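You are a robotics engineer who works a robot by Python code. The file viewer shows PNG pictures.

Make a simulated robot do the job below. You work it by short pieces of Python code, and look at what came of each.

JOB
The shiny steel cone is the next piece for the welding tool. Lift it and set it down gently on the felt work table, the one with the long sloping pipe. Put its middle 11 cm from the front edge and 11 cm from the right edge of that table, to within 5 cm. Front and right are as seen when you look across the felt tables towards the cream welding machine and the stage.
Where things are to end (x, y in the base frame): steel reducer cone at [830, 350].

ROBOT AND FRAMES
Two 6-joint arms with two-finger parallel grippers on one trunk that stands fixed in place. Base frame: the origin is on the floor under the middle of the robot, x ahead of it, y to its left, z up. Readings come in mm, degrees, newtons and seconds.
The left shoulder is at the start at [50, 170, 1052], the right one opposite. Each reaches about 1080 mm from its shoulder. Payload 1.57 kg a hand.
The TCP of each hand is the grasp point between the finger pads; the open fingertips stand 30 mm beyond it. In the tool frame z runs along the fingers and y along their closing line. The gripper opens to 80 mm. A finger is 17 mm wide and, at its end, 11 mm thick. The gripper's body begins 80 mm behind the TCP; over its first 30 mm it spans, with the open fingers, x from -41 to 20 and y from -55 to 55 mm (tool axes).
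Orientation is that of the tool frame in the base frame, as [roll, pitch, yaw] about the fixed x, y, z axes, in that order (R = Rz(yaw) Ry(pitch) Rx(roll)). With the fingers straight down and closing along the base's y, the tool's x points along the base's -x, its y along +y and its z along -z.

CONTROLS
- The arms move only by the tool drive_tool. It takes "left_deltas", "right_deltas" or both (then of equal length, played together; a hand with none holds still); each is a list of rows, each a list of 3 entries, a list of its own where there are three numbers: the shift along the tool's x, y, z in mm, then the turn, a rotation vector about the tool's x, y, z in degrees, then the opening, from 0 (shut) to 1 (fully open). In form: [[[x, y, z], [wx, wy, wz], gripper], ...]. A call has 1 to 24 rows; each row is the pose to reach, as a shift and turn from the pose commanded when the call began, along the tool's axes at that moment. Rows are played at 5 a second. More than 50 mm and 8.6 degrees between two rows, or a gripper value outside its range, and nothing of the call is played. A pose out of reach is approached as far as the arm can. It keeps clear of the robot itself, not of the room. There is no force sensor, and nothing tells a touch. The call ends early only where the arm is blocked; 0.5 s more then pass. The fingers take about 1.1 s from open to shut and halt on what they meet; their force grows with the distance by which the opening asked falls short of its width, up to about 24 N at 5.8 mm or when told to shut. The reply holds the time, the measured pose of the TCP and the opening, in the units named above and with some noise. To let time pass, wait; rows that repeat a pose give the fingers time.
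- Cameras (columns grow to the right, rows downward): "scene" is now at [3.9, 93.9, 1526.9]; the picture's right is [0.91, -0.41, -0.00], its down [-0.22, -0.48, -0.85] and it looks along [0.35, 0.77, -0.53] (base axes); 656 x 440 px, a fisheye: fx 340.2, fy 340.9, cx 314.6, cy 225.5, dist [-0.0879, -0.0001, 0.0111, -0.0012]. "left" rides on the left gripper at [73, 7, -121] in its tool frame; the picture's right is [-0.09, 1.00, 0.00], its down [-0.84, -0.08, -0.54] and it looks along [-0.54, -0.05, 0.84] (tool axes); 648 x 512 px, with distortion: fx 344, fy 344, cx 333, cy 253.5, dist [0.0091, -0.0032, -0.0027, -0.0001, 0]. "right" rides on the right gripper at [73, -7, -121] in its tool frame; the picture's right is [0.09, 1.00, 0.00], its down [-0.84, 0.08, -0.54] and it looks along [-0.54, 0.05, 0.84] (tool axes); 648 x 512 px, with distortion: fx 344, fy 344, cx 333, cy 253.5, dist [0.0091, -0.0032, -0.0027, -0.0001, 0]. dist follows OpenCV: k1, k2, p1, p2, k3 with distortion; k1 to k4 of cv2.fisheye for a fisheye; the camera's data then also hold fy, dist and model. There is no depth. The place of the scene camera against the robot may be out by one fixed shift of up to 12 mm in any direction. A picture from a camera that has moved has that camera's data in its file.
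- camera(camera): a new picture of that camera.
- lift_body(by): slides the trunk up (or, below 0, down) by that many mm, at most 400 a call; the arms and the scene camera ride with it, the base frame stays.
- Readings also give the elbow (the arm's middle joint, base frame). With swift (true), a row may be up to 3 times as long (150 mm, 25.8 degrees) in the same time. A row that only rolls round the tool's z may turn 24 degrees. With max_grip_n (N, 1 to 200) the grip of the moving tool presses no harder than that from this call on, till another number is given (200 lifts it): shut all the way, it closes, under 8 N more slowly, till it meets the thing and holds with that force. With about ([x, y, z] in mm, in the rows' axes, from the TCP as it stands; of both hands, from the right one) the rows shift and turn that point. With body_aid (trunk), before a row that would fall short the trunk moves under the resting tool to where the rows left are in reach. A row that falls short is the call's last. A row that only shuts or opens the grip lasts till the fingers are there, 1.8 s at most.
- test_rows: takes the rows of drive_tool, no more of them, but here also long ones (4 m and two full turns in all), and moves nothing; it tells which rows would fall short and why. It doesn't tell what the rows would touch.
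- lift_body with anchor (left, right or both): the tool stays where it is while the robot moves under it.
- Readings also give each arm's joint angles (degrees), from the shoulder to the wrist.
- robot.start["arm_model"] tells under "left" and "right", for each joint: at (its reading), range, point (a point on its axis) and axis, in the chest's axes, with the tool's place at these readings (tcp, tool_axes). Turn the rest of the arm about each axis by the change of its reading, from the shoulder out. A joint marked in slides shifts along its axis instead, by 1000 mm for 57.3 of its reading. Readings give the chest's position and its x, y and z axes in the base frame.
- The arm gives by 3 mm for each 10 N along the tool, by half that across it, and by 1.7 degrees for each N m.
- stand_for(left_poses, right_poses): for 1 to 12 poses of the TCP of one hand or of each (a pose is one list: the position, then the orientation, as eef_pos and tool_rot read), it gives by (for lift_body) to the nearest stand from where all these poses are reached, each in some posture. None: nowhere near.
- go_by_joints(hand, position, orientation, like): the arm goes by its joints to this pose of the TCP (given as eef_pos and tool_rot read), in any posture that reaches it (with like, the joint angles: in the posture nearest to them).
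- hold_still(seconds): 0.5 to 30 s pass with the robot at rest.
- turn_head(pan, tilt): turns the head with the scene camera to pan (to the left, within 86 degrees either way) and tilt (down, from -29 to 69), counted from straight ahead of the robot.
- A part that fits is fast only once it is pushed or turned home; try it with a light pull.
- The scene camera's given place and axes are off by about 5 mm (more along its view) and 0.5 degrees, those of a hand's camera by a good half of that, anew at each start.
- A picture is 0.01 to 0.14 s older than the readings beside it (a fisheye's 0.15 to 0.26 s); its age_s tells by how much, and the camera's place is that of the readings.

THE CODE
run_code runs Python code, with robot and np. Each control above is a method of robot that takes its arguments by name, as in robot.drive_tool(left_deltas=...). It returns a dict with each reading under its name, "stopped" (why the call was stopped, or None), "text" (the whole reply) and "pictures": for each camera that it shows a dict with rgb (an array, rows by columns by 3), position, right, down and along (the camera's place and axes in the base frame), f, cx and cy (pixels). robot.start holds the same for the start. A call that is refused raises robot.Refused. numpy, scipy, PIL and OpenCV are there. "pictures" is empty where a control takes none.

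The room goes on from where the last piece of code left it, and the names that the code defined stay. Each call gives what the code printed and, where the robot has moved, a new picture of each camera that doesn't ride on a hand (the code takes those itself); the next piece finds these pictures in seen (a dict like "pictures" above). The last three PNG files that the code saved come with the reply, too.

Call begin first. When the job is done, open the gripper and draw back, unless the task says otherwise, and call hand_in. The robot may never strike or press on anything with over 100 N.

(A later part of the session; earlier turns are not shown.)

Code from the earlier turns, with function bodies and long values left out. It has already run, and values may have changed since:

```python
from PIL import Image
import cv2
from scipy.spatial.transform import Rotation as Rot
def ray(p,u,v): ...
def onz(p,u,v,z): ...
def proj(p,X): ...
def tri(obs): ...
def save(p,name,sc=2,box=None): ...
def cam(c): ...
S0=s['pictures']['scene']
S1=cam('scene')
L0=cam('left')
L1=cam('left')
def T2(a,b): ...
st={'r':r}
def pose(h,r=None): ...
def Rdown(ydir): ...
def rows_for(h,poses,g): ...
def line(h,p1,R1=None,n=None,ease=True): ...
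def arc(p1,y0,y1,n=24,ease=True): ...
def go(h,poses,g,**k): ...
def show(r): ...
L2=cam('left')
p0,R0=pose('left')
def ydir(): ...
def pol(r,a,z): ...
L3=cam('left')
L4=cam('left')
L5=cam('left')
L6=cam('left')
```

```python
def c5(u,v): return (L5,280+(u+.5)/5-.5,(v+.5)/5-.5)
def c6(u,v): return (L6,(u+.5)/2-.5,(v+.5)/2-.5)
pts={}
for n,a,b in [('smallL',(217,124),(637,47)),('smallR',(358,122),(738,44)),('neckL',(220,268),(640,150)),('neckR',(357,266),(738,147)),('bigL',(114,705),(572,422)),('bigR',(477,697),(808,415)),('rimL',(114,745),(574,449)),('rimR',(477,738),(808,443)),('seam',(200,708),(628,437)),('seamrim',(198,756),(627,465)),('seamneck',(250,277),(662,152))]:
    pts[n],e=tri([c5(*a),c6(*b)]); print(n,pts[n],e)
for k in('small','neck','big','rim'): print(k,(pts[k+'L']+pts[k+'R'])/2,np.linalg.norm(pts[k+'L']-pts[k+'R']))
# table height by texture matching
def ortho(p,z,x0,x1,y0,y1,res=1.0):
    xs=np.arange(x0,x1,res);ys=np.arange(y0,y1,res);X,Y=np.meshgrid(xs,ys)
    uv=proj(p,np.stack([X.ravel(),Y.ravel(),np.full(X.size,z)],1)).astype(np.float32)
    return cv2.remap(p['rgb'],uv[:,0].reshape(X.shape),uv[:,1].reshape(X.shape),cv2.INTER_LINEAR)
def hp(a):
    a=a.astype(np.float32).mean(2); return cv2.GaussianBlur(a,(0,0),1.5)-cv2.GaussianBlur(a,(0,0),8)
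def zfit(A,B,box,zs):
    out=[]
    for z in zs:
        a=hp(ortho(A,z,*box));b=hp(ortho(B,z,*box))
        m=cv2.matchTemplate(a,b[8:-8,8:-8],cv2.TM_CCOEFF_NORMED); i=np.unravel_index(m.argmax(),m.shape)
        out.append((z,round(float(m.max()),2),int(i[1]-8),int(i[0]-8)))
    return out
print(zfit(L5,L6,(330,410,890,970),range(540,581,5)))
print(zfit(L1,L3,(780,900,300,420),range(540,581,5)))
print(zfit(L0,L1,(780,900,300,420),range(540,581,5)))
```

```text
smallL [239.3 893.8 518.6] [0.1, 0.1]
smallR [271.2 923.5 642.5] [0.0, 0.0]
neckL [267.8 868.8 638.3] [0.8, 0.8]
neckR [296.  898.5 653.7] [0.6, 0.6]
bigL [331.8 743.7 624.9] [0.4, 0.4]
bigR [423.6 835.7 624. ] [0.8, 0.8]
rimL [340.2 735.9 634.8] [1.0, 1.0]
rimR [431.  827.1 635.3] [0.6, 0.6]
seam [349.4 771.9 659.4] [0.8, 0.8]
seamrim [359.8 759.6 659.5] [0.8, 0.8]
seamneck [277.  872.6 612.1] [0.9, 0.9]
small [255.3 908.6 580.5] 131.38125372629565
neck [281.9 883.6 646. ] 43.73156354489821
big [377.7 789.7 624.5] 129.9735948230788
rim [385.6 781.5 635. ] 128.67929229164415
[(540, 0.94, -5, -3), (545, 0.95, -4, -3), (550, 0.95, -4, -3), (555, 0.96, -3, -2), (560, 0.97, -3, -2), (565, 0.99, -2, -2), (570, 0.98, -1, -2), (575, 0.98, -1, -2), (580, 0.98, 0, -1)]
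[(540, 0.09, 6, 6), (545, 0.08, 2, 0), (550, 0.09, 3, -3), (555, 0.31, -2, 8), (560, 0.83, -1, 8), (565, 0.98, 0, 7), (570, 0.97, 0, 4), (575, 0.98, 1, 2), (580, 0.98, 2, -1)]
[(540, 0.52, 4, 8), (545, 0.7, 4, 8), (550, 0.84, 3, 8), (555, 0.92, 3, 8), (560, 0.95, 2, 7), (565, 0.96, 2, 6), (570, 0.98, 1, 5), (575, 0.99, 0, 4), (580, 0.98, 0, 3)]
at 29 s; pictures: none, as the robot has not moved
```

```python
from scipy.optimize import least_squares
def ring(c,a,r,n=360):
    u=np.cross(a,[0,0,1.]);u/=np.linalg.norm(u);v=np.cross(u,a);t=np.linspace(0,2*np.pi,n)
    return c+r*(np.outer(np.cos(t),u)+np.outer(np.sin(t),v))
def model(q):
    x,y,zt,az,r1,r2,l1,l2,l3=q
    tilt=np.arctan((r2-r1)/(l1+l2))
    a=np.array([np.cos(np.radians(az))*np.cos(tilt),np.sin(np.radians(az))*np.cos(tilt),np.sin(tilt)])
    c=np.array([x,y,zt+r1*np.cos(tilt)])
    return c,a,[ring(c,a,r1),ring(c+a*l1,a,r1),ring(c+a*(l1+l2),a,r2),ring(c+a*(l1+l2+l3),a,r2)]
# observations: (pic,u,v,ring,kind)
obs=[]
for f,lst in [(c5,[((217,124),0,'L'),((358,122),0,'R'),((288,114),0,'on'),((220,268),1,'L'),((357,266),1,'R'),((288,262),1,'on'),((114,705),2,'L'),((477,697),2,'R'),((300,707),2,'on'),((114,745),3,'L'),((477,738),3,'R'),((300,757),3,'on')]),
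              (c6,[((637,47),0,'L'),((738,44),0,'R'),((688,38),0,'on'),((640,150),1,'L'),((738,147),1,'R'),((688,141),1,'on'),((572,422),2,'L'),((808,415),2,'R'),((690,440),2,'on'),((574,449),3,'L'),((808,443),3,'R'),((690,470),3,'on')])]:
    for uv,k,kind in lst: obs.append((*f(*uv),k,kind))
def res(q):
    c,a,rg=model(q);out=[]
    for p,u,v,k,kind in obs:
        uv=proj(p,rg[k])
        if kind=='L': i=uv[:,0].argmin(); out+= [uv[i,0]-u,0.3*(uv[i,1]-v)]
        elif kind=='R': i=uv[:,0].argmax(); out+= [uv[i,0]-u,0.3*(uv[i,1]-v)]
        else: out.append(uv[90,1]-v)
    out.append((q[2]-567)/4)
    return np.array(out)
f=least_squares(res,[245,915,567,-43,21,64,37,134,13],diff_step=1e-4)
q=f.x; print(q,np.abs(f.fun).max(),f.fun)
c,a,rg=model(q); print(c,a*100)
def overlay(p,rgs,name,sc=2,box=None,extra=()):
    im=cv2.resize(p['rgb'],None,fx=sc,fy=sc,interpolation=cv2.INTER_CUBIC).copy()
    for g in rgs:
        uv=(proj(p,g)+.5)*sc-.5
        for x in uv[::4]: cv2.circle(im,(int(round(x[0])),int(round(x[1]))),1,(0,255,0),-1)
    for X in extra:
        x=((proj(p,X)+.5)*sc-.5)[0]; cv2.circle(im,(int(round(x[0])),int(round(x[1]))),3,(255,0,0),-1)
    im=Image.fromarray(im)
    if box: im=im.crop([b*sc for b in box])
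    im.save(name)
p0,R0=pose('left')
overlay(L6,rg,'o6.png',extra=[p0+R0.apply([x,y,30]) for x in(-5,5) for y in(-40,40)])
overlay(S1,rg,'o1.png',6,(150,220,250,300))
```

```text
[259.6 909.  559.7 -45.2  23.4  64.4  40.1 130.8  14.7] 2.150097540054645 [ 0.4  0.6  1.2  0.5 -0.5  0.4  0.5  1.4  0.4 -0.4  0.5 -0.4  0.4 -0.3
 -1.7  0.9 -0.2  0.2 -0.2 -2.2 -0.2  0.9 -0.5  0.9 -0.4 -0.3 -0.  -1.2
  0.1  0.   0.  -0.4 -0.1  0.3  1.3 -0.1 -0.5 -0.8  0.1  1.5 -1.8]
[259.6 909.  582.5] [ 68.5 -69.   23.3]
at 29 s; pictures: o6.png, o1.png
```

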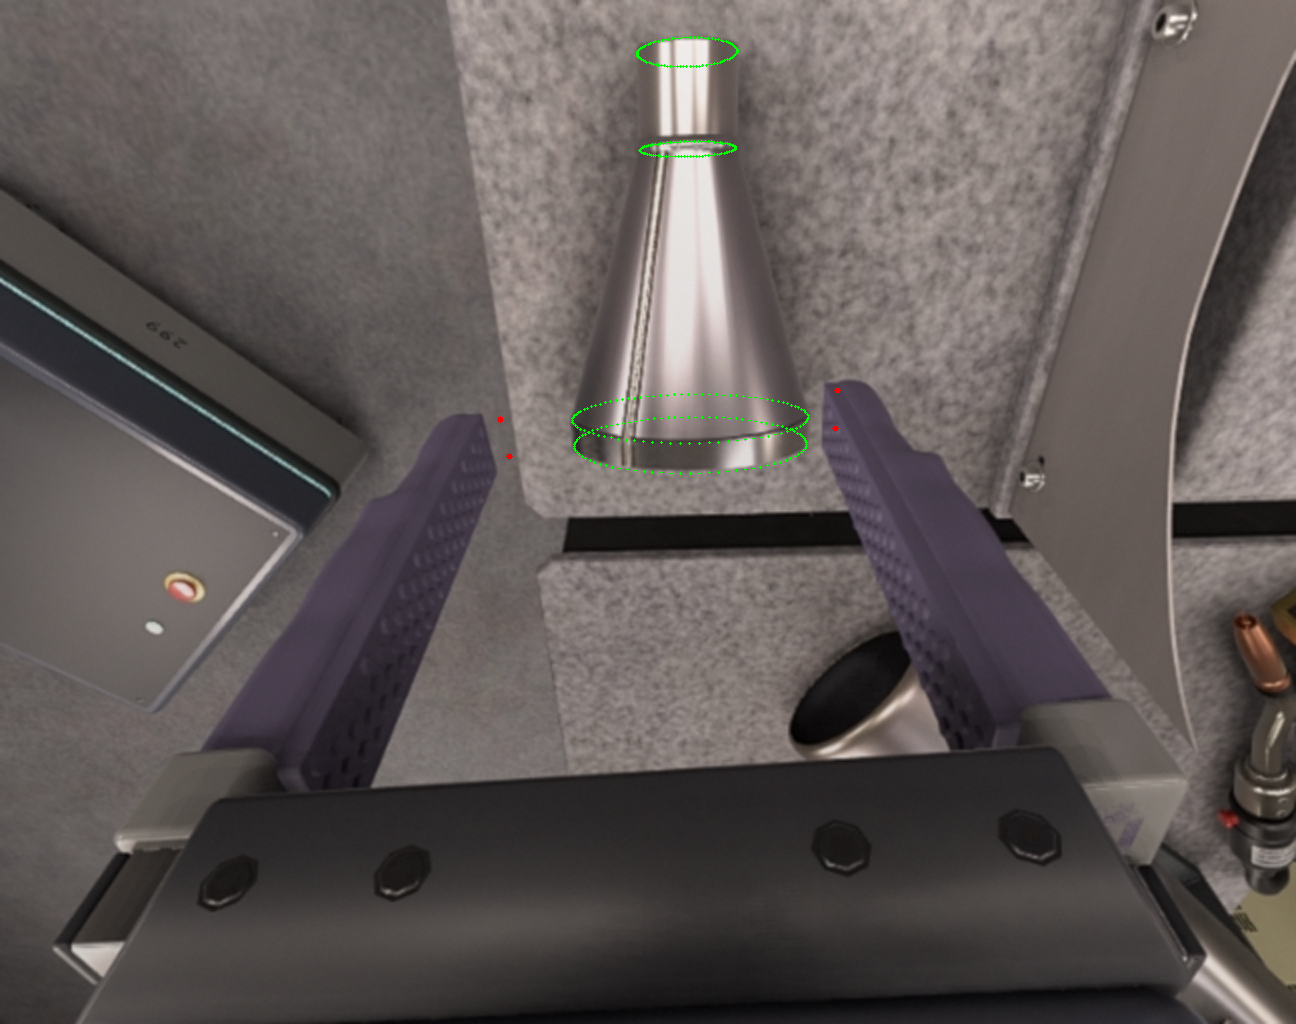

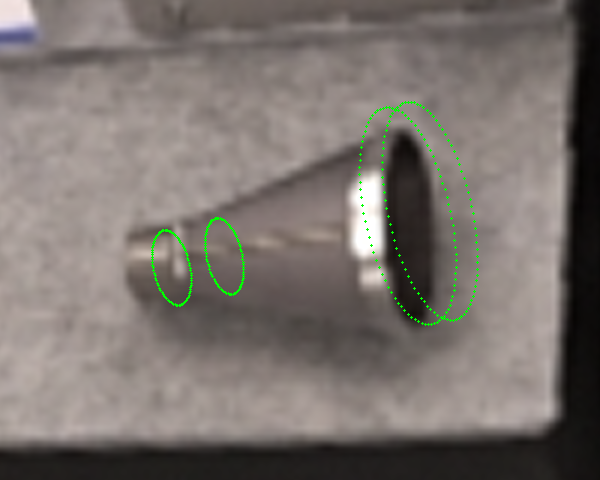

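```python
go('left',arc([190,712,850.5],ydir(),135),1)
show(robot.lift_body(by=-90))
L7=cam('left'); overlay(L7,rg,'o7.png')
```

```text
t 35.0 stop None
left [190.4, 711.9, 852.9] [179.6, -0.1, -135.5] 80.1 [75.3, 0.0, 3.9, 5.2, -0.4, -89.9, -30.7]
right [661.0, -204.3, 851.5] [180.0, -0.1, -180.0] 79.8 [3.2, 0.0, 5.1, 7.0, 0.0, -90.0, -3.2]
chest [0.0, 0.9, 1073.2]
  ! left joints allow a turn about the tool's z of: [140.0, -200.0]
t 36.6 stop None
left [191.9, 712.2, 760.2] [179.6, -0.1, -135.5] 80.1 [75.3, 0.0, 3.9, 5.2, -0.4, -89.9, -30.6]
right [662.2, -202.9, 762.3] [179.9, 0.0, -180.0] 79.8 [3.2, 0.0, 5.2, 7.0, 0.0, -90.0, -3.2]
chest [0.3, 1.2, 980.8]
at 37 s; pictures: scene, o7.png
```

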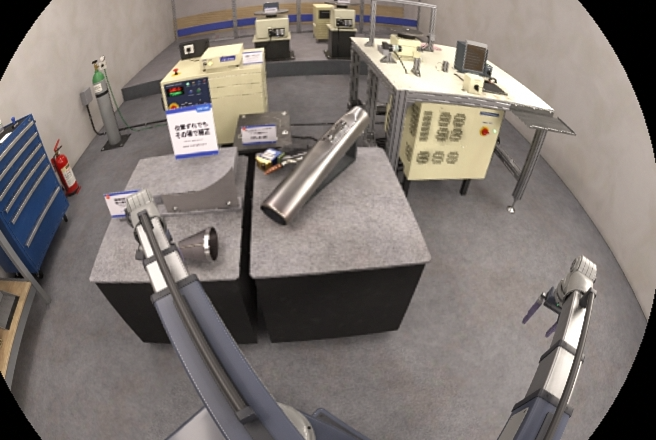

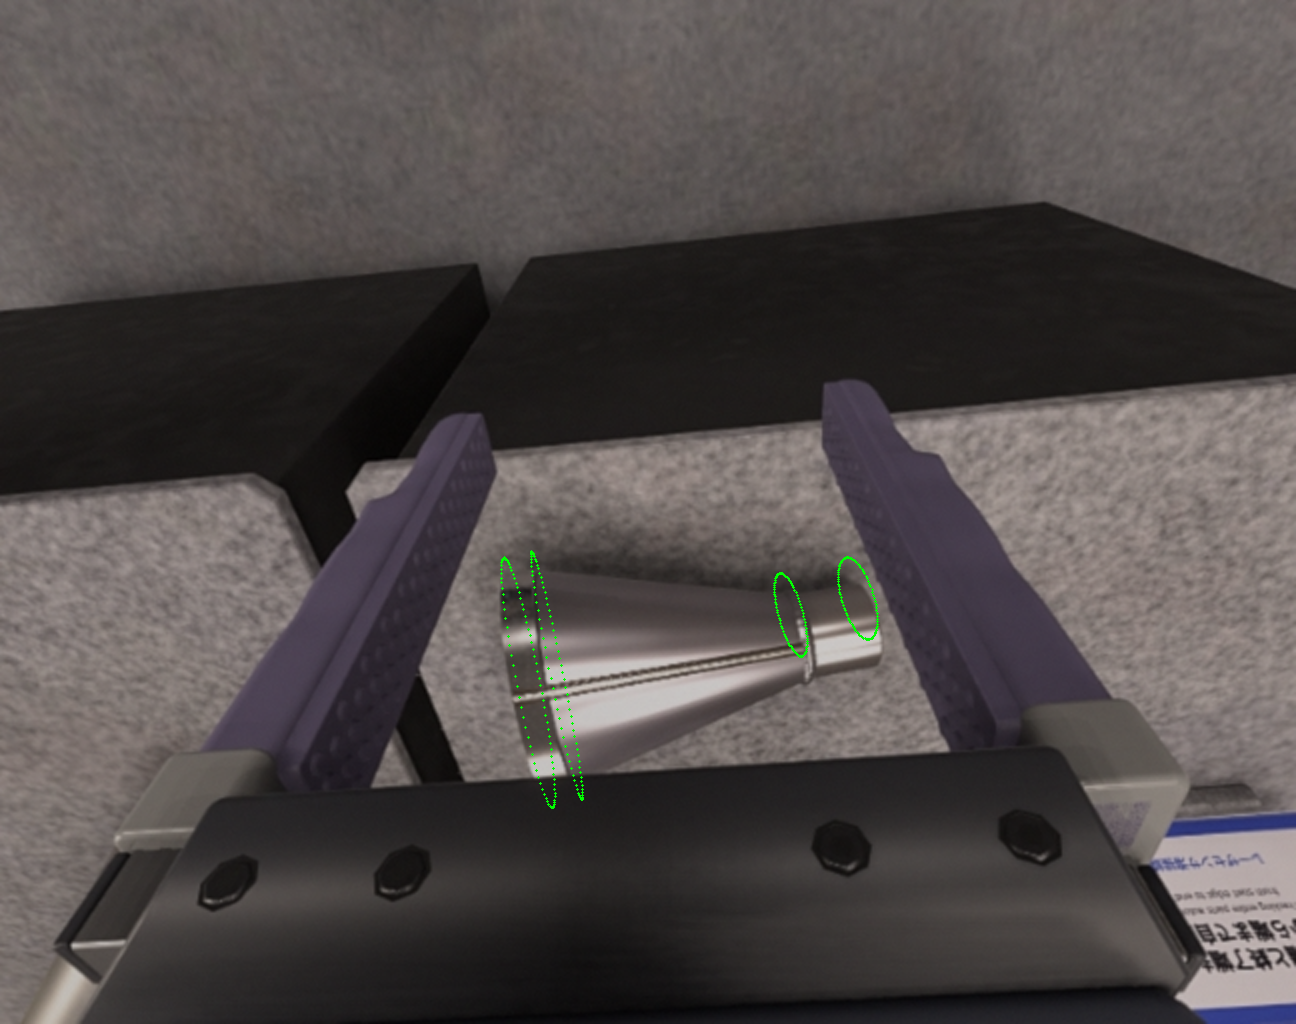

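```python
save(L7,'l7c.png',5,(230,260,470,410))
S3=seen['scene']
save(S3,'s3c.png',8,(160,210,260,290))
save(S0,'s0c.png',8,(260,290,360,360))
```

```text
at 37 s; pictures: l7c.png, s3c.png, s0c.png
```

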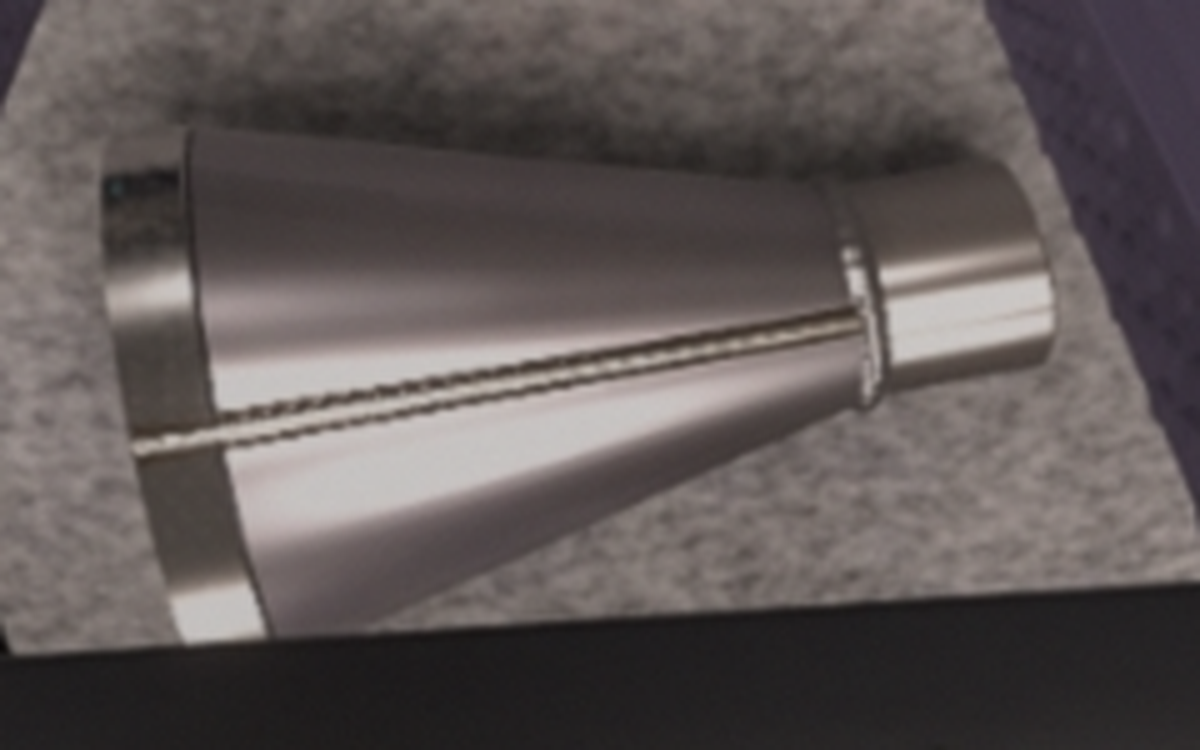

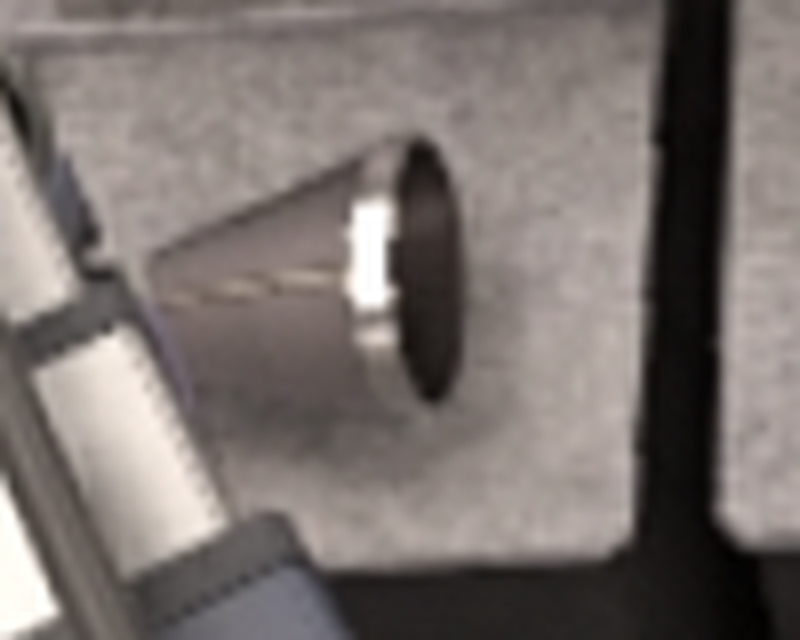

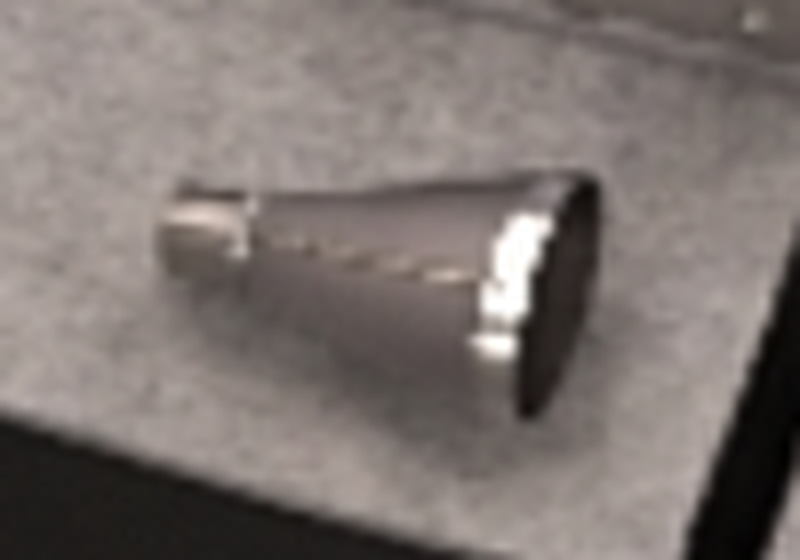

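```python
def corr(p,e):
    A=np.stack([p['right'],p['down'],p['along']],1)
    B=A@Rot.from_rotvec(np.radians(e[:3])).as_matrix()
    d=dict(p); d['right'],d['down'],d['along']=B[:,0],B[:,1],B[:,2]; d['position']=np.array(p['position'])+A@e[3:6]
    return d
pics=[L0,L1,L2,L3,L4,L5,L6,L7]
box=(0,1100,150,1100); zt=570
def valid(p,z):
    xs=np.arange(box[0],box[1],1.);ys=np.arange(box[2],box[3],1.);X,Y=np.meshgrid(xs,ys)
    P=np.stack([X.ravel(),Y.ravel(),np.full(X.size,z)],1)-p['position']
    d=P@p['along'];u=(P@p['right'])/d;v=(P@p['down'])/d
    return ((d>0)&(abs(u)<0.9)&(v>-0.72)&(v<0.35)).reshape(X.shape)
O=[hp(ortho(p,zt,*box)) for p in pics]; V=[valid(p,zt) for p in pics]
M=[]
for i in range(8):
  for j in range(i+1,8):
    n=0
    for y in range(50,900,35):
      for x in range(50,1050,35):
        if not(V[i][y-22:y+22,x-22:x+22].all() and V[j][y-22:y+22,x-22:x+22].all()): continue
        t=O[i][y-22:y+22,x-22:x+22]
        if t.std()>9 or t.std()<2.5: continue
        m=cv2.matchTemplate(O[j][y-42:y+42,x-42:x+42],t,cv2.TM_CCOEFF_NORMED);k=np.unravel_index(m.argmax(),m.shape)
        if m.max()>0.85 and 0<k[0]<40 and 0<k[1]<40:
            dy=0.5*(m[k[0]-1,k[1]]-m[k[0]+1,k[1]])/(m[k[0]-1,k[1]]-2*m[k]+m[k[0]+1,k[1]])
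            dx=0.5*(m[k[0],k[1]-1]-m[k[0],k[1]+1])/(m[k[0],k[1]-1]-2*m[k]+m[k[0],k[1]+1])
            M.append((i,j,proj(pics[i],[x+box[0],y+box[2],zt])[0],proj(pics[j],[x+box[0]+k[1]-20+dx,y+box[2]+k[0]-20+dy,zt])[0]));n+=1
    if n: print(i,j,n,end='; ')
def nrm(p,uv):
    K=np.array([[p['f'],0,p['cx']],[0,p['f'],p['cy']],[0,0,1.]])
    n=cv2.undistortPoints(np.array(uv,float).reshape(-1,1,2),K,np.array(p['dist'])).reshape(-1,2); return np.c_[n,np.ones(len(n))]
I=np.array([m[0] for m in M]);J=np.array([m[1] for m in M]);NI=nrm(L0,[m[2] for m in M]);NJ=nrm(L0,[m[3] for m in M])
def cp(x): return [corr(p,x[:6]+x[7+6*i:13+6*i]) for i,p in enumerate(pics)]
def resb(x):
    ps=cp(x);A=np.array([np.stack([p['right'],p['down'],p['along']],1) for p in ps]);o=np.array([p['position'] for p in ps])
    def hit(I,N):
        d=np.einsum('nij,nj->ni',A[I],N);return (o[I]+d*((x[6]-o[I][:,2])/d[:,2])[:,None])[:,:2]
    r=(hit(I,NI)-hit(J,NJ)).ravel()/1.0
    return np.r_[r,x[:3]/0.4,x[3:6]/3,(x[7:].reshape(-1,6)/[.08,.08,.08,.7,.7,.7]).ravel()]
fb=least_squares(resb,np.r_[np.zeros(6),570,np.zeros(48)],loss='soft_l1')
xb=fb.x; E=xb[:6]; np.set_printoptions(precision=2); print('\n',xb[:7],np.median(abs(fb.fun)));print(xb[7:].reshape(-1,6))
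```

```text
0 1 40; 0 2 40; 0 3 38; 0 4 35; 0 5 29; 1 2 106; 1 3 89; 1 4 84; 1 5 65; 2 3 83; 2 4 80; 2 5 64; 3 4 106; 3 5 102; 3 6 1; 4 5 129; 4 6 23; 4 7 11; 5 6 59; 5 7 17; 6 7 16; 
 [ -0.02   0.25   0.13   1.61  -1.48  -0.81 578.55] 0.06562462590144946
[[-0.02 -0.05 -0.06 -0.18  0.05  0.31]
 [ 0.04  0.03  0.07  0.21 -0.11 -0.04]
 [-0.02  0.06  0.03 -0.11  0.07 -0.6 ]
 [ 0.01  0.04 -0.05  0.32 -0.04 -0.49]
 [-0.02 -0.01  0.02 -0.22 -0.41  0.49]
 [ 0.06 -0.06 -0.    0.39  0.1   0.09]
 [-0.05  0.   -0.05 -0.18  0.19  0.05]
 [ 0.01 -0.01  0.04 -0.1   0.02  0.02]]
at 37 s; pictures: none, as the robot has not moved
```

```python
ps=cp(xb); C5,C6,C7=ps[5],ps[6],ps[7]
def model(q):
    x,y,z,az,tilt,r1,r2,l1,l2,l3=q; tilt=np.radians(tilt)
    a=np.array([np.cos(np.radians(az))*np.cos(tilt),np.sin(np.radians(az))*np.cos(tilt),np.sin(tilt)])
    c=np.array([x,y,z])
    return c,a,[ring(c,a,r1),ring(c+a*l1,a,r1),ring(c+a*(l1+l2),a,r2),ring(c+a*(l1+l2+l3),a,r2)]
obs2=[(C5 if p is L5 else C6,u,v,k,kind) for p,u,v,k,kind in obs]
def c7(u,v): return (C7,230+(u+.5)/5-.5,260+(v+.5)/5-.5)
for uv,k,kind in [((985,157),0,'T'),((1035,368),0,'B'),((1054,300),0,'near'),((825,185),1,'T'),((862,398),1,'B'),((866,300),1,'near'),((190,127),2,'T'),((213,400),2,'near'),((268,630),2,'near'),((122,127),3,'T'),((133,445),3,'near'),((182,640),3,'near')]:
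    obs2.append((*c7(*uv),k,kind))
def res(q):
    c,a,rg=model(q);out=[]
    for p,u,v,k,kind in obs2:
        uv=proj(p,rg[k])
        if kind=='L': i=uv[:,0].argmin(); out+= [uv[i,0]-u,0.3*(uv[i,1]-v)]
        elif kind=='R': i=uv[:,0].argmax(); out+= [uv[i,0]-u,0.3*(uv[i,1]-v)]
        elif kind=='T': i=uv[:,1].argmin(); out+= [0.3*(uv[i,0]-u),uv[i,1]-v]
        elif kind=='B': i=uv[:,1].argmax(); out+= [0.3*(uv[i,0]-u),uv[i,1]-v]
        elif kind=='near':
            w=uv[:170]; i=abs(w[:,1]-v).argmin(); out.append(w[i,0]-u)
        else: out.append(uv[90,1]-v)
    return np.array(out)
f=least_squares(res,[255,909,600,-45,13,22,62,38,128,14],diff_step=1e-4,loss='soft_l1')
q=f.x; print(q,np.abs(f.fun).max())
c,a,rg=model(q); print(c,a,[g[:,2].min() for g in rg])
overlay(C7,rg,'o7.png',4,(200,240,480,420))
p6=np.array([304.3,847.0,850.7]);R6=Rot.from_euler('xyz',[179.7,0.1,139.1],degrees=True)
overlay(C6,rg,'o6.png',3,(200,0,480,280),extra=[p6+R6.apply([x,y,30]) for x in(-7,7) for y in(-40,40)])
```

```text
[260.1  912.76 598.9  -45.08  10.35  22.75  63.51  38.43 127.53  14.5 ] 3.8016097586287856
[260.1  912.76 598.9 ] [ 0.69 -0.7   0.18] [np.float64(576.5114654100848), np.float64(583.4151852954974), np.float64(566.2332420945587), np.float64(568.837811984974)]
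at 37 s; pictures: o7.png, o6.png
```

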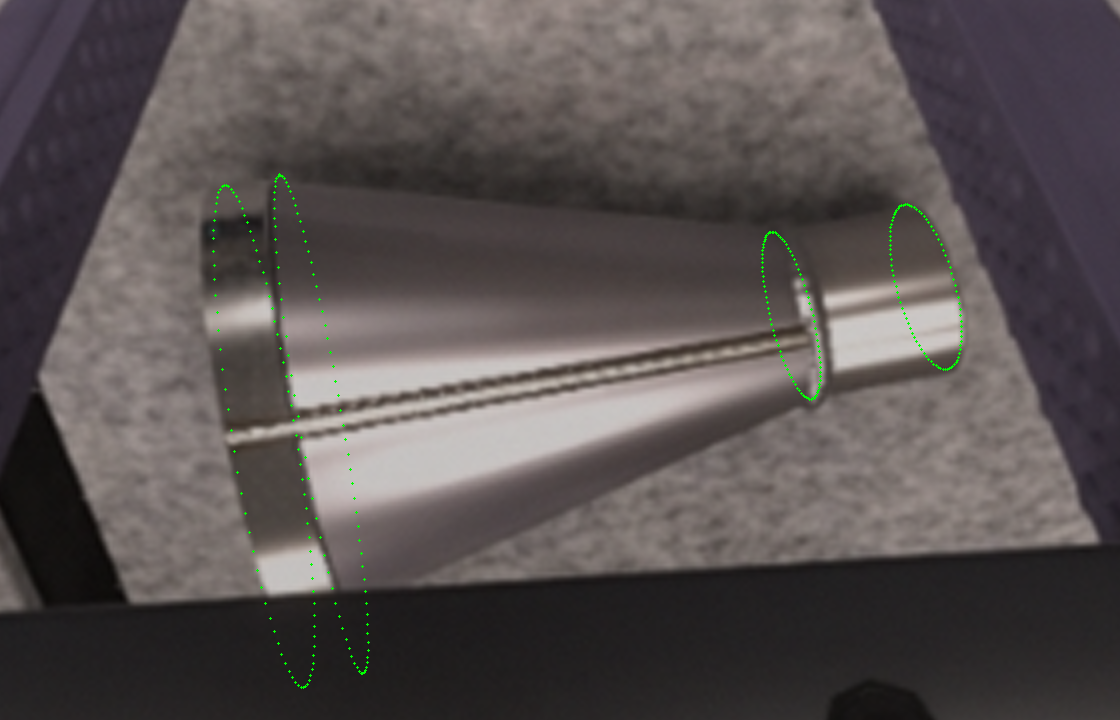

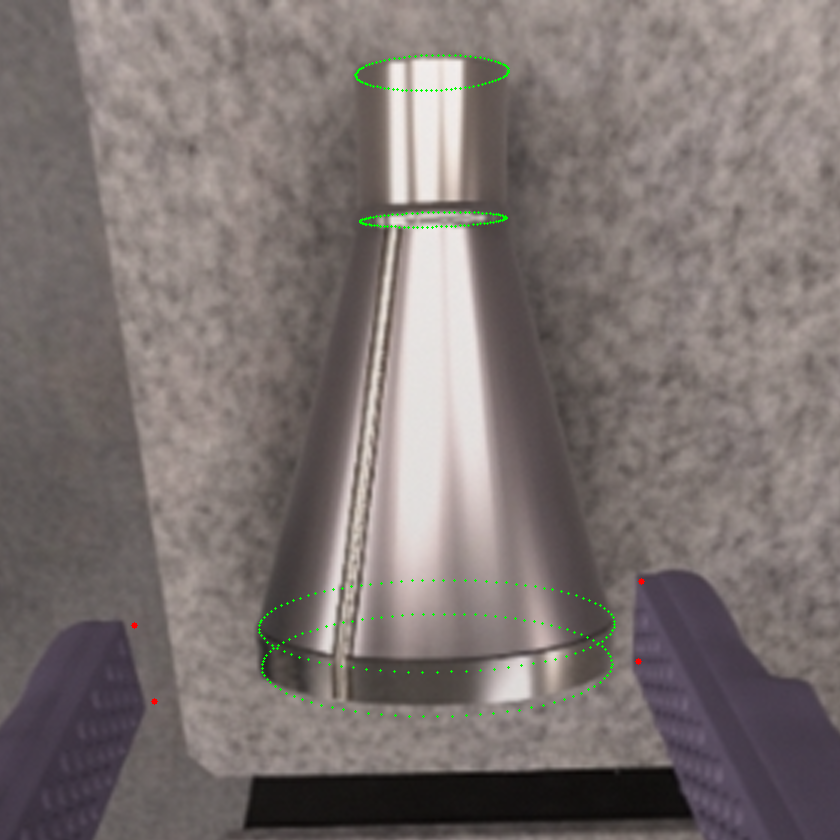

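```python
def ring(c,a,r,n=2881):
    u=np.cross(a,[0,0,1.]);u/=np.linalg.norm(u);v=np.cross(u,a);t=np.linspace(0,2*np.pi,n)
    return c+r*(np.outer(np.cos(t),u)+np.outer(np.sin(t),v))
def res(q):
    c,a,rg=model(q);out=[]
    for p,u,v,k,kind in obs2:
        uv=proj(p,rg[k])
        if kind=='L': i=uv[:,0].argmin(); out+= [uv[i,0]-u,0.15*(uv[i,1]-v)]
        elif kind=='R': i=uv[:,0].argmax(); out+= [uv[i,0]-u,0.15*(uv[i,1]-v)]
        elif kind=='T': i=uv[:,1].argmin(); out+= [0.15*(uv[i,0]-u),uv[i,1]-v]
        elif kind=='B': i=uv[:,1].argmax(); out+= [0.15*(uv[i,0]-u),uv[i,1]-v]
        elif kind=='near':
            o=np.array(p['position']);dd=np.linalg.norm(rg[k]-o,axis=1);w=uv[dd<np.median(dd)]; i=abs(w[:,1]-v).argmin(); out.append(w[i,0]-u)
        else: out.append(uv[720,1]-v)
    out+=[rg[0][:,2].min()-578,rg[2][:,2].min()-578]
    return np.array(out)
f=least_squares(res,[260,912,600,-45,13.5,22,62,38,127,14],diff_step=1e-3,loss='soft_l1')
q=f.x; print(q,f.fun)
c,a,rg=model(q); print(c,a,[g[:,2].min() for g in rg])
rg8=[g[::8] for g in rg]
overlay(C7,rg8,'o7.png',4,(200,240,480,420))
overlay(C6,rg8,'o6.png',3,(200,0,480,280))
r1,r2,l1,l2,l3=q[5:]
A=[2*r1*l1,(r1+r2)*np.hypot(l2,r2-r1),2*r2*l3];X=[l1/2,l1+l2*(r1+2*r2)/(3*(r1+r2)),l1+l2+l3/2]
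print('com',np.dot(A,X)/sum(A),'area',np.pi*sum(A))
for d in(66,70,72,74): sx=l1+l2*(d/2-r1)/(r2-r1); print(d,sx,c+a*sx)
```

```text
[260.28 912.36 599.67 -45.12  11.    22.64  63.06  38.26 127.26  14.47] [-0.44  0.31  0.16  0.26  0.27 -0.3   0.2   0.34  0.16 -0.05  0.03 -0.29
 -0.52 -0.27 -0.79  0.47 -0.19 -0.74 -0.19 -1.28 -0.18  0.28  0.09  0.27
 -0.57 -0.2  -0.16 -0.76 -0.12  0.1  -0.02 -0.19  0.46  0.14  3.87 -0.06
 -0.25 -0.34  0.03  3.9  -0.13  0.16 -0.11 -1.01 -0.63 -0.32  1.64  0.05
  0.7   0.3   0.23 -0.04  1.49 -0.5   0.21  2.69  1.56 -0.42 -0.55 -8.64]
[260.28 912.36 599.67] [ 0.69 -0.7   0.19] [np.float64(577.4479820131518), np.float64(584.7500600272109), np.float64(569.3567301281665), np.float64(572.1180497447338)]
com 108.58473142535607 area 47128.65172946964
66 70.87223974906607 [309.37 863.06 613.2 ]
70 77.16876823965342 [313.73 858.68 614.4 ]
72 80.3170324849471 [315.91 856.49 615.  ]
74 83.46529673024078 [318.09 854.3  615.6 ]
at 37 s; pictures: o7.png, o6.png
```

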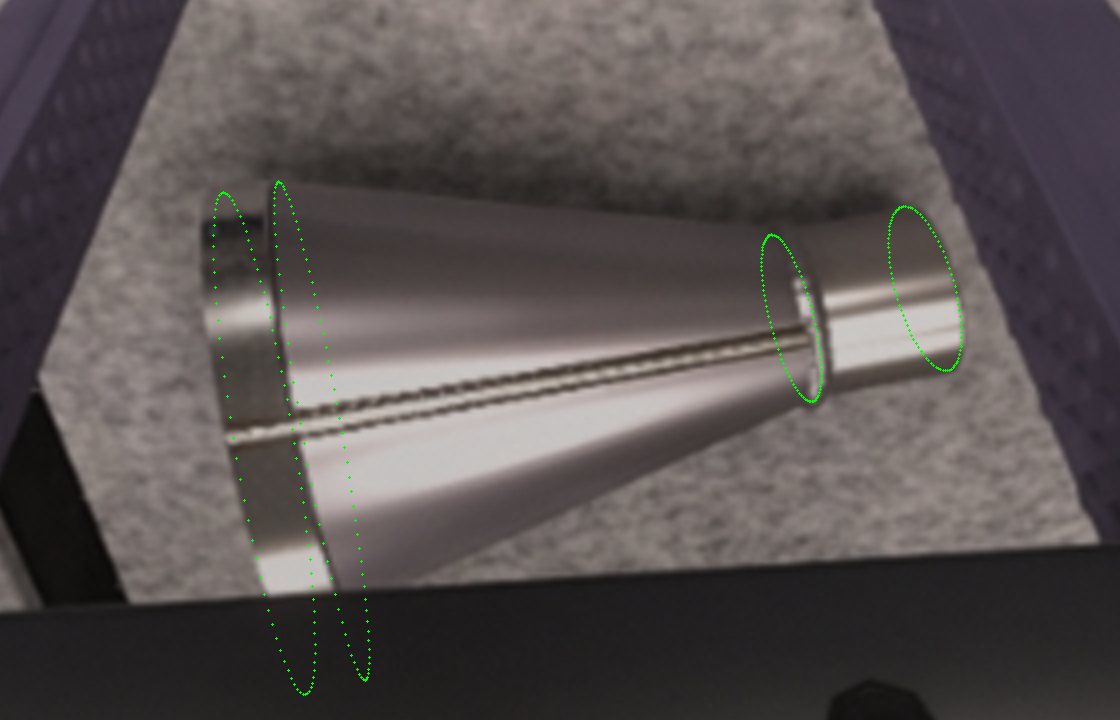

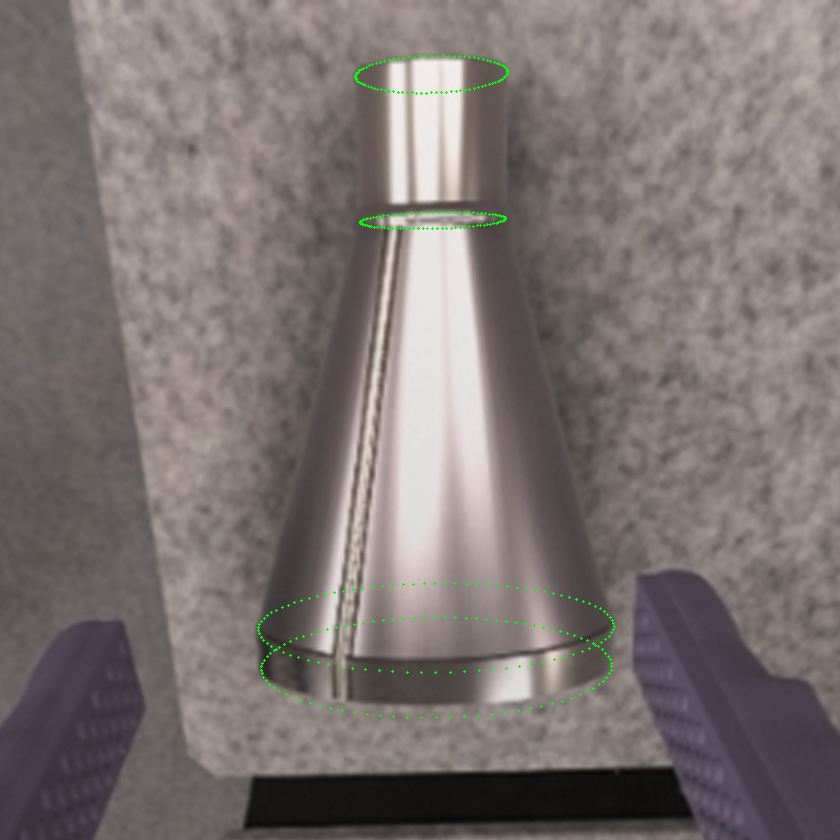

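```python
ah=a.copy();ah[2]=0;ah/=np.linalg.norm(ah); side=np.array([-ah[1],ah[0],0])
G=c+a*66
go('left',arc([G[0],G[1],pose('left')[0][2]],ydir(),44.9),1)
def look(name,sc=2,box=None,rgs=None):
    p=cam('left');pc=corr(p,E);p0,R0=pose('left');g=st['r']['left_finger_gap']/2
    overlay(pc,rg8 if rgs is None else rgs,name,sc,box,extra=[p0+R0.apply([x,y,30]) for x in(-7,7) for y in(-g,g)]);return pc
print(G)
C8=look('o8.png')
```

```text
t 41.7 stop None
left [303.3, 867.1, 760.5] [180.0, 0.1, 135.3] 80.1 [70.0, 0.0, 9.1, 10.4, 0.1, -90.0, -114.8]
right [662.3, -202.7, 762.2] [180.0, -0.1, -180.0] 79.8 [3.2, 0.0, 5.2, 7.0, 0.0, -90.0, -3.2]
chest [0.4, 1.4, 980.8]
  ! left joints allow a turn about the tool's z of: [50.0, -280.0]
[305.99 866.45 612.27]
at 42 s; pictures: scene, o8.png
```

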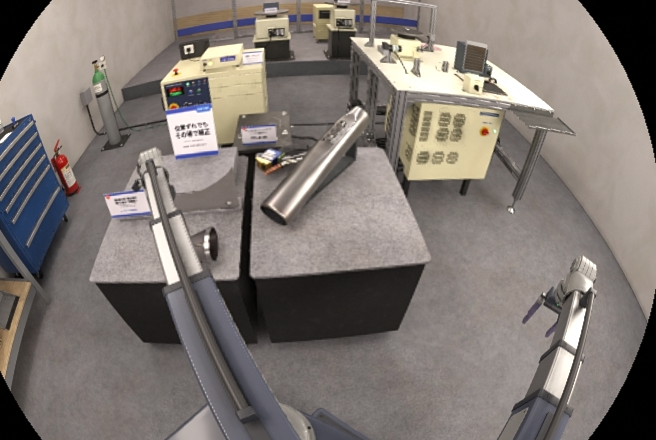

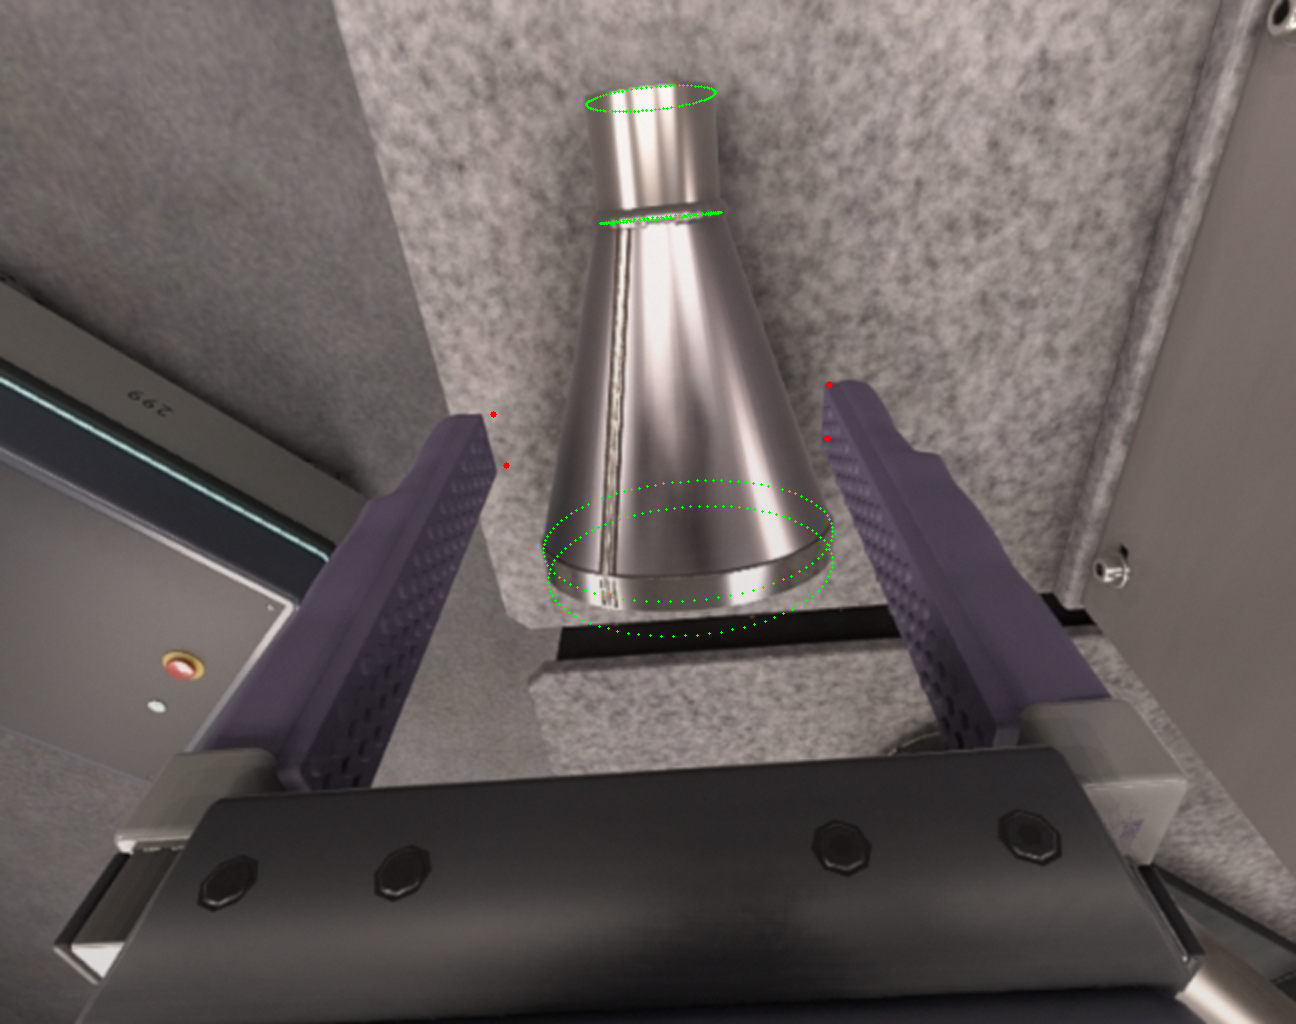

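```python
def rel():
    p0,R0=pose('left');d=p0-c; print('along',d@ah,'side',d@side,'z',p0[2],'ydir',ydir())
def shift(dw,g,n=4,**k):
    p0,R0=pose('left'); dw=np.array(dw,float)
    ts=0.5-0.5*np.cos(np.pi*np.arange(1,n+1)/n)
    r=robot.drive_tool(left_deltas=[[R0.inv().apply(dw*t).tolist(),[0,0,0],g] for t in ts],**k);show(r);return r
show(robot.lift_body(by=-95)); rel()
p0,_=pose('left'); d=p0-c
shift(side*(1.5-d@side),1); rel()
C9=look('o9.png')
```

```text
t 43.4 stop None
left [303.9, 864.7, 664.7] [180.0, 0.1, 135.4] 80.1 [70.0, 0.0, 9.1, 10.4, 0.1, -90.0, -114.7]
right [662.2, -203.1, 666.0] [180.0, -0.1, -180.0] 79.8 [3.2, 0.0, 5.2, 7.0, 0.0, -90.0, -3.2]
chest [0.3, 1.1, 885.7]
along 64.55042987843794 side -2.7143886111201834 z 664.7 ydir 45.4
t 44.4 stop None
left [307.4, 869.4, 665.9] [180.0, 0.1, 135.4] 80.1 [69.8, 0.0, 9.2, 10.5, 0.1, -90.0, -114.6]
right [662.2, -203.1, 665.9] [180.0, -0.1, -180.0] 79.8 [3.2, 0.0, 5.2, 7.0, 0.0, -90.0, -3.2]
chest [0.3, 1.1, 885.6]
  ! left joints allow a turn about the tool's z of: [50.0, -280.0]
along 63.689692130712 side 3.082087087926531 z 665.9 ydir 45.4
at 44 s; pictures: scene, o9.png
```

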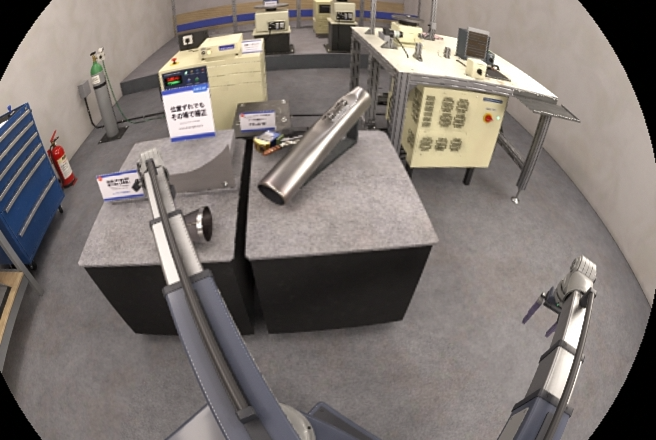

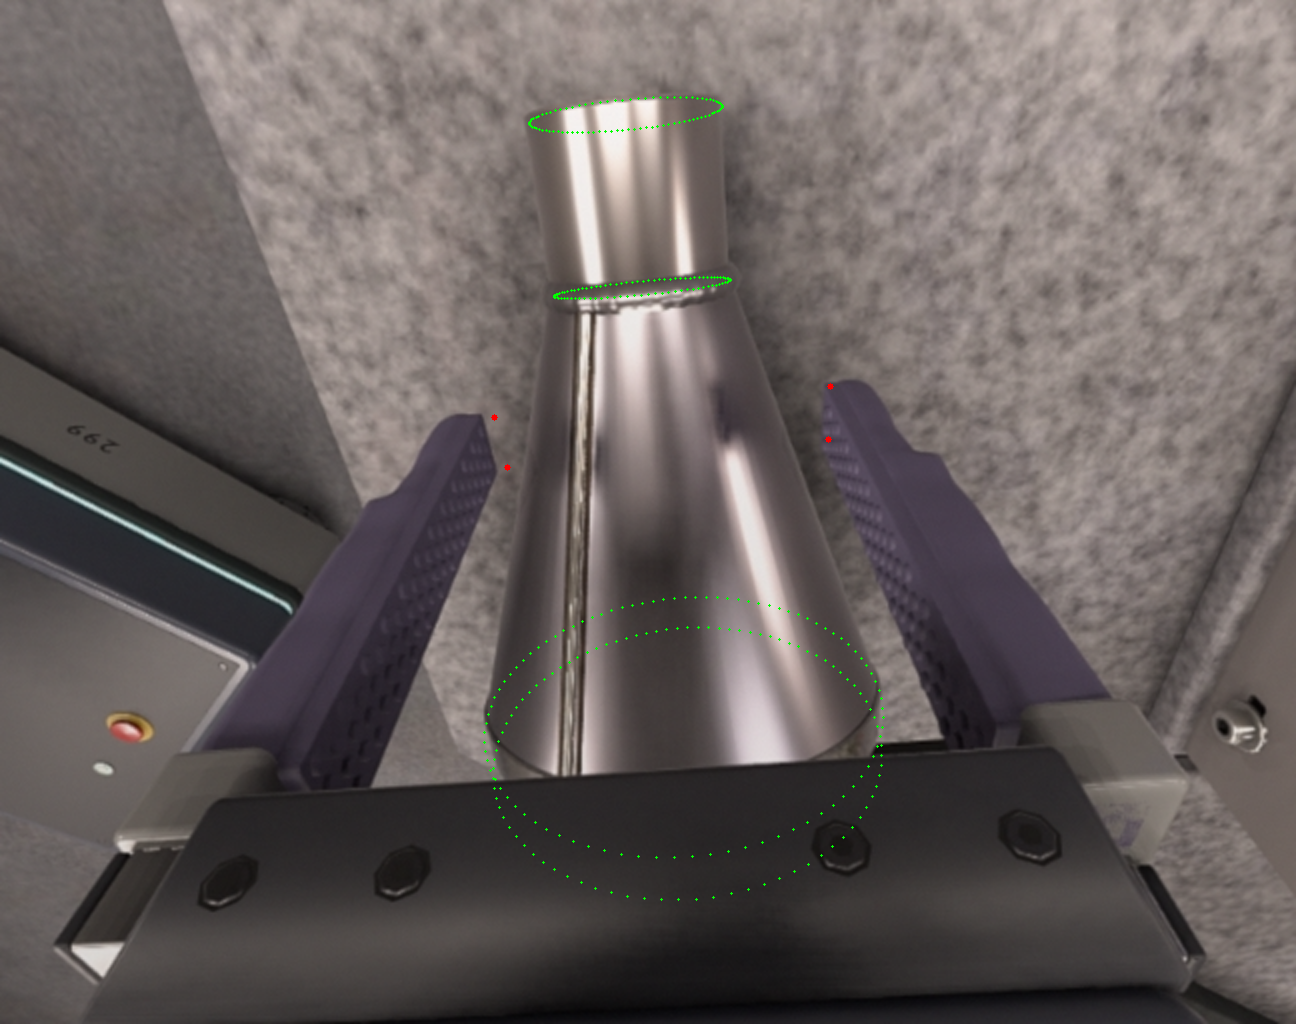

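```python
show(robot.lift_body(by=-30)); show(robot.lift_body(by=-17)); rel()
C10=look('o10.png')
```

```text
t 45.5 stop None
left [307.3, 869.0, 636.4] [180.0, 0.1, 135.4] 80.1 [69.8, 0.0, 9.2, 10.5, 0.1, -90.0, -114.6]
right [662.6, -204.8, 636.0] [180.0, -0.1, -180.0] 79.8 [3.3, 0.0, 5.2, 7.0, 0.0, -90.0, -3.3]
chest [0.5, -0.1, 855.8]
t 46.5 stop None
left [306.6, 869.1, 618.5] [180.0, 0.1, 135.4] 80.1 [69.8, 0.0, 9.3, 10.5, 0.1, -90.0, -114.6]
right [662.2, -205.5, 619.1] [180.0, -0.1, -180.0] 79.8 [3.3, 0.0, 5.2, 7.0, 0.0, -90.1, -3.2]
chest [0.3, 0.7, 839.8]
along 63.3377776511986 side 2.3035267504389862 z 618.5 ydir 45.4
at 46 s; pictures: scene, o10.png
```

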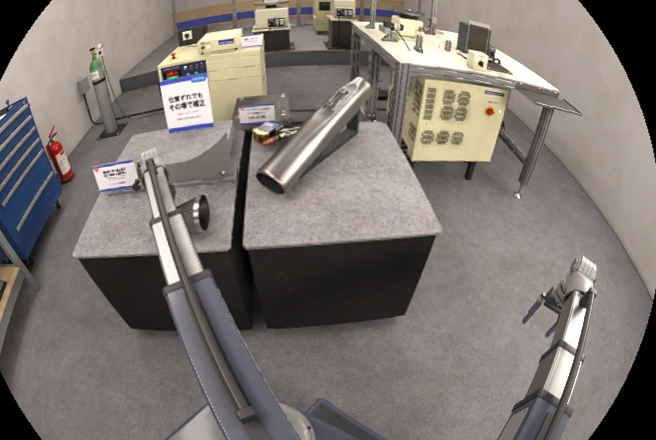

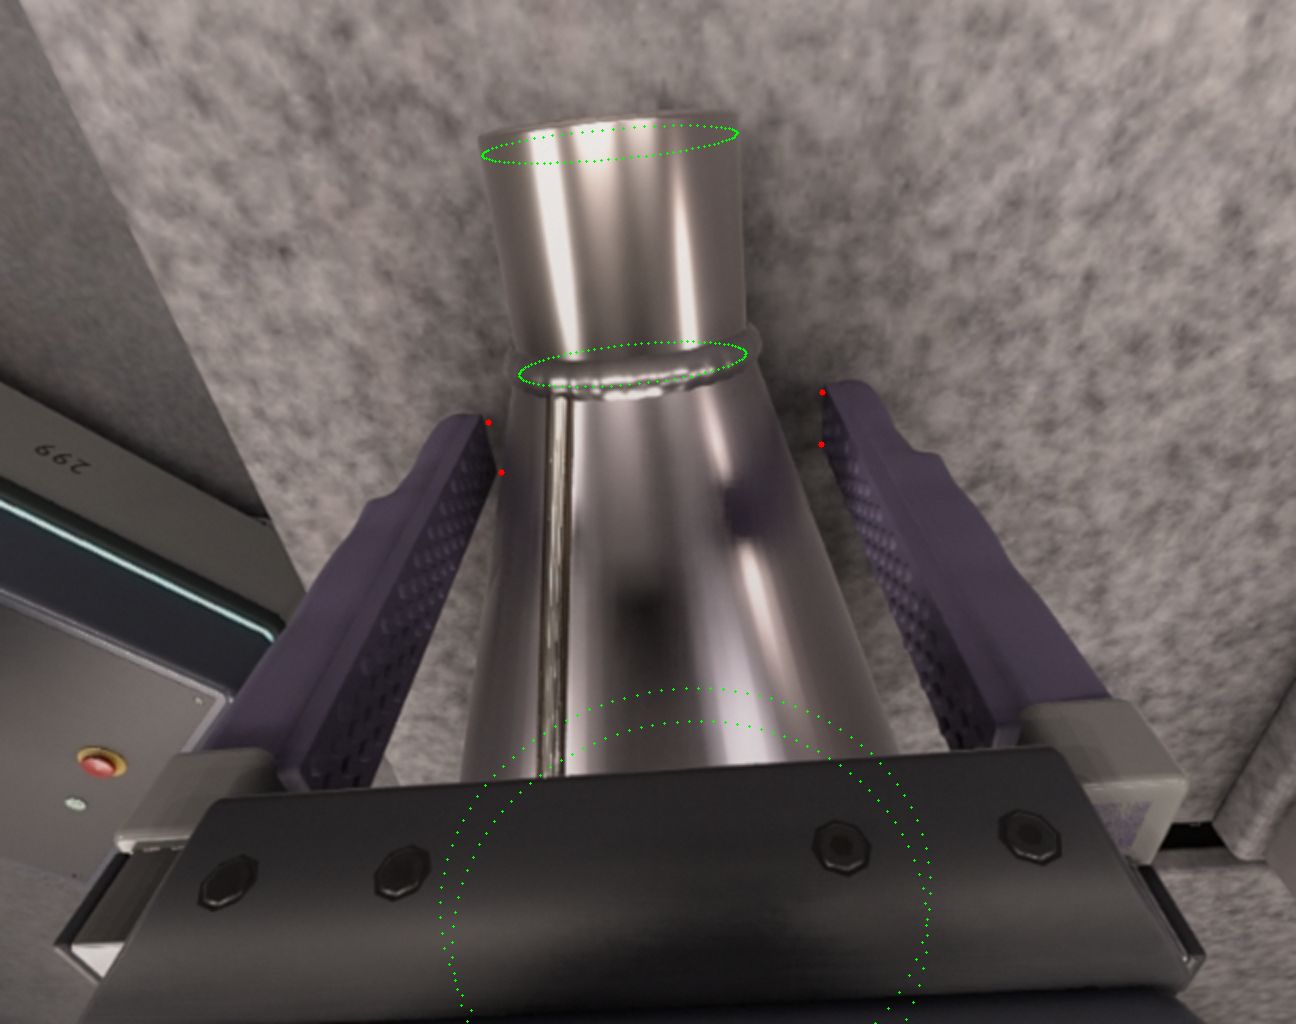

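```python
shift(ah*10-side*1.3,1,n=5); rel()
C11=look('o11.png')
```

```text
t 47.8 stop None
left [313.0, 861.1, 619.2] [180.0, 0.1, 135.3] 80.1 [69.2, 0.0, 9.1, 10.3, 0.1, -90.0, -113.9]
right [662.2, -205.4, 619.1] [180.0, -0.1, -180.0] 79.8 [3.2, 0.0, 5.2, 7.0, 0.0, -90.0, -3.2]
chest [0.3, 0.7, 839.8]
  ! left joints allow a turn about the tool's z of: [50.0, -280.0]
along 73.52247544869627 side 1.1936029811441093 z 619.2 ydir 45.300000000000004
at 48 s; pictures: scene, o11.png
```

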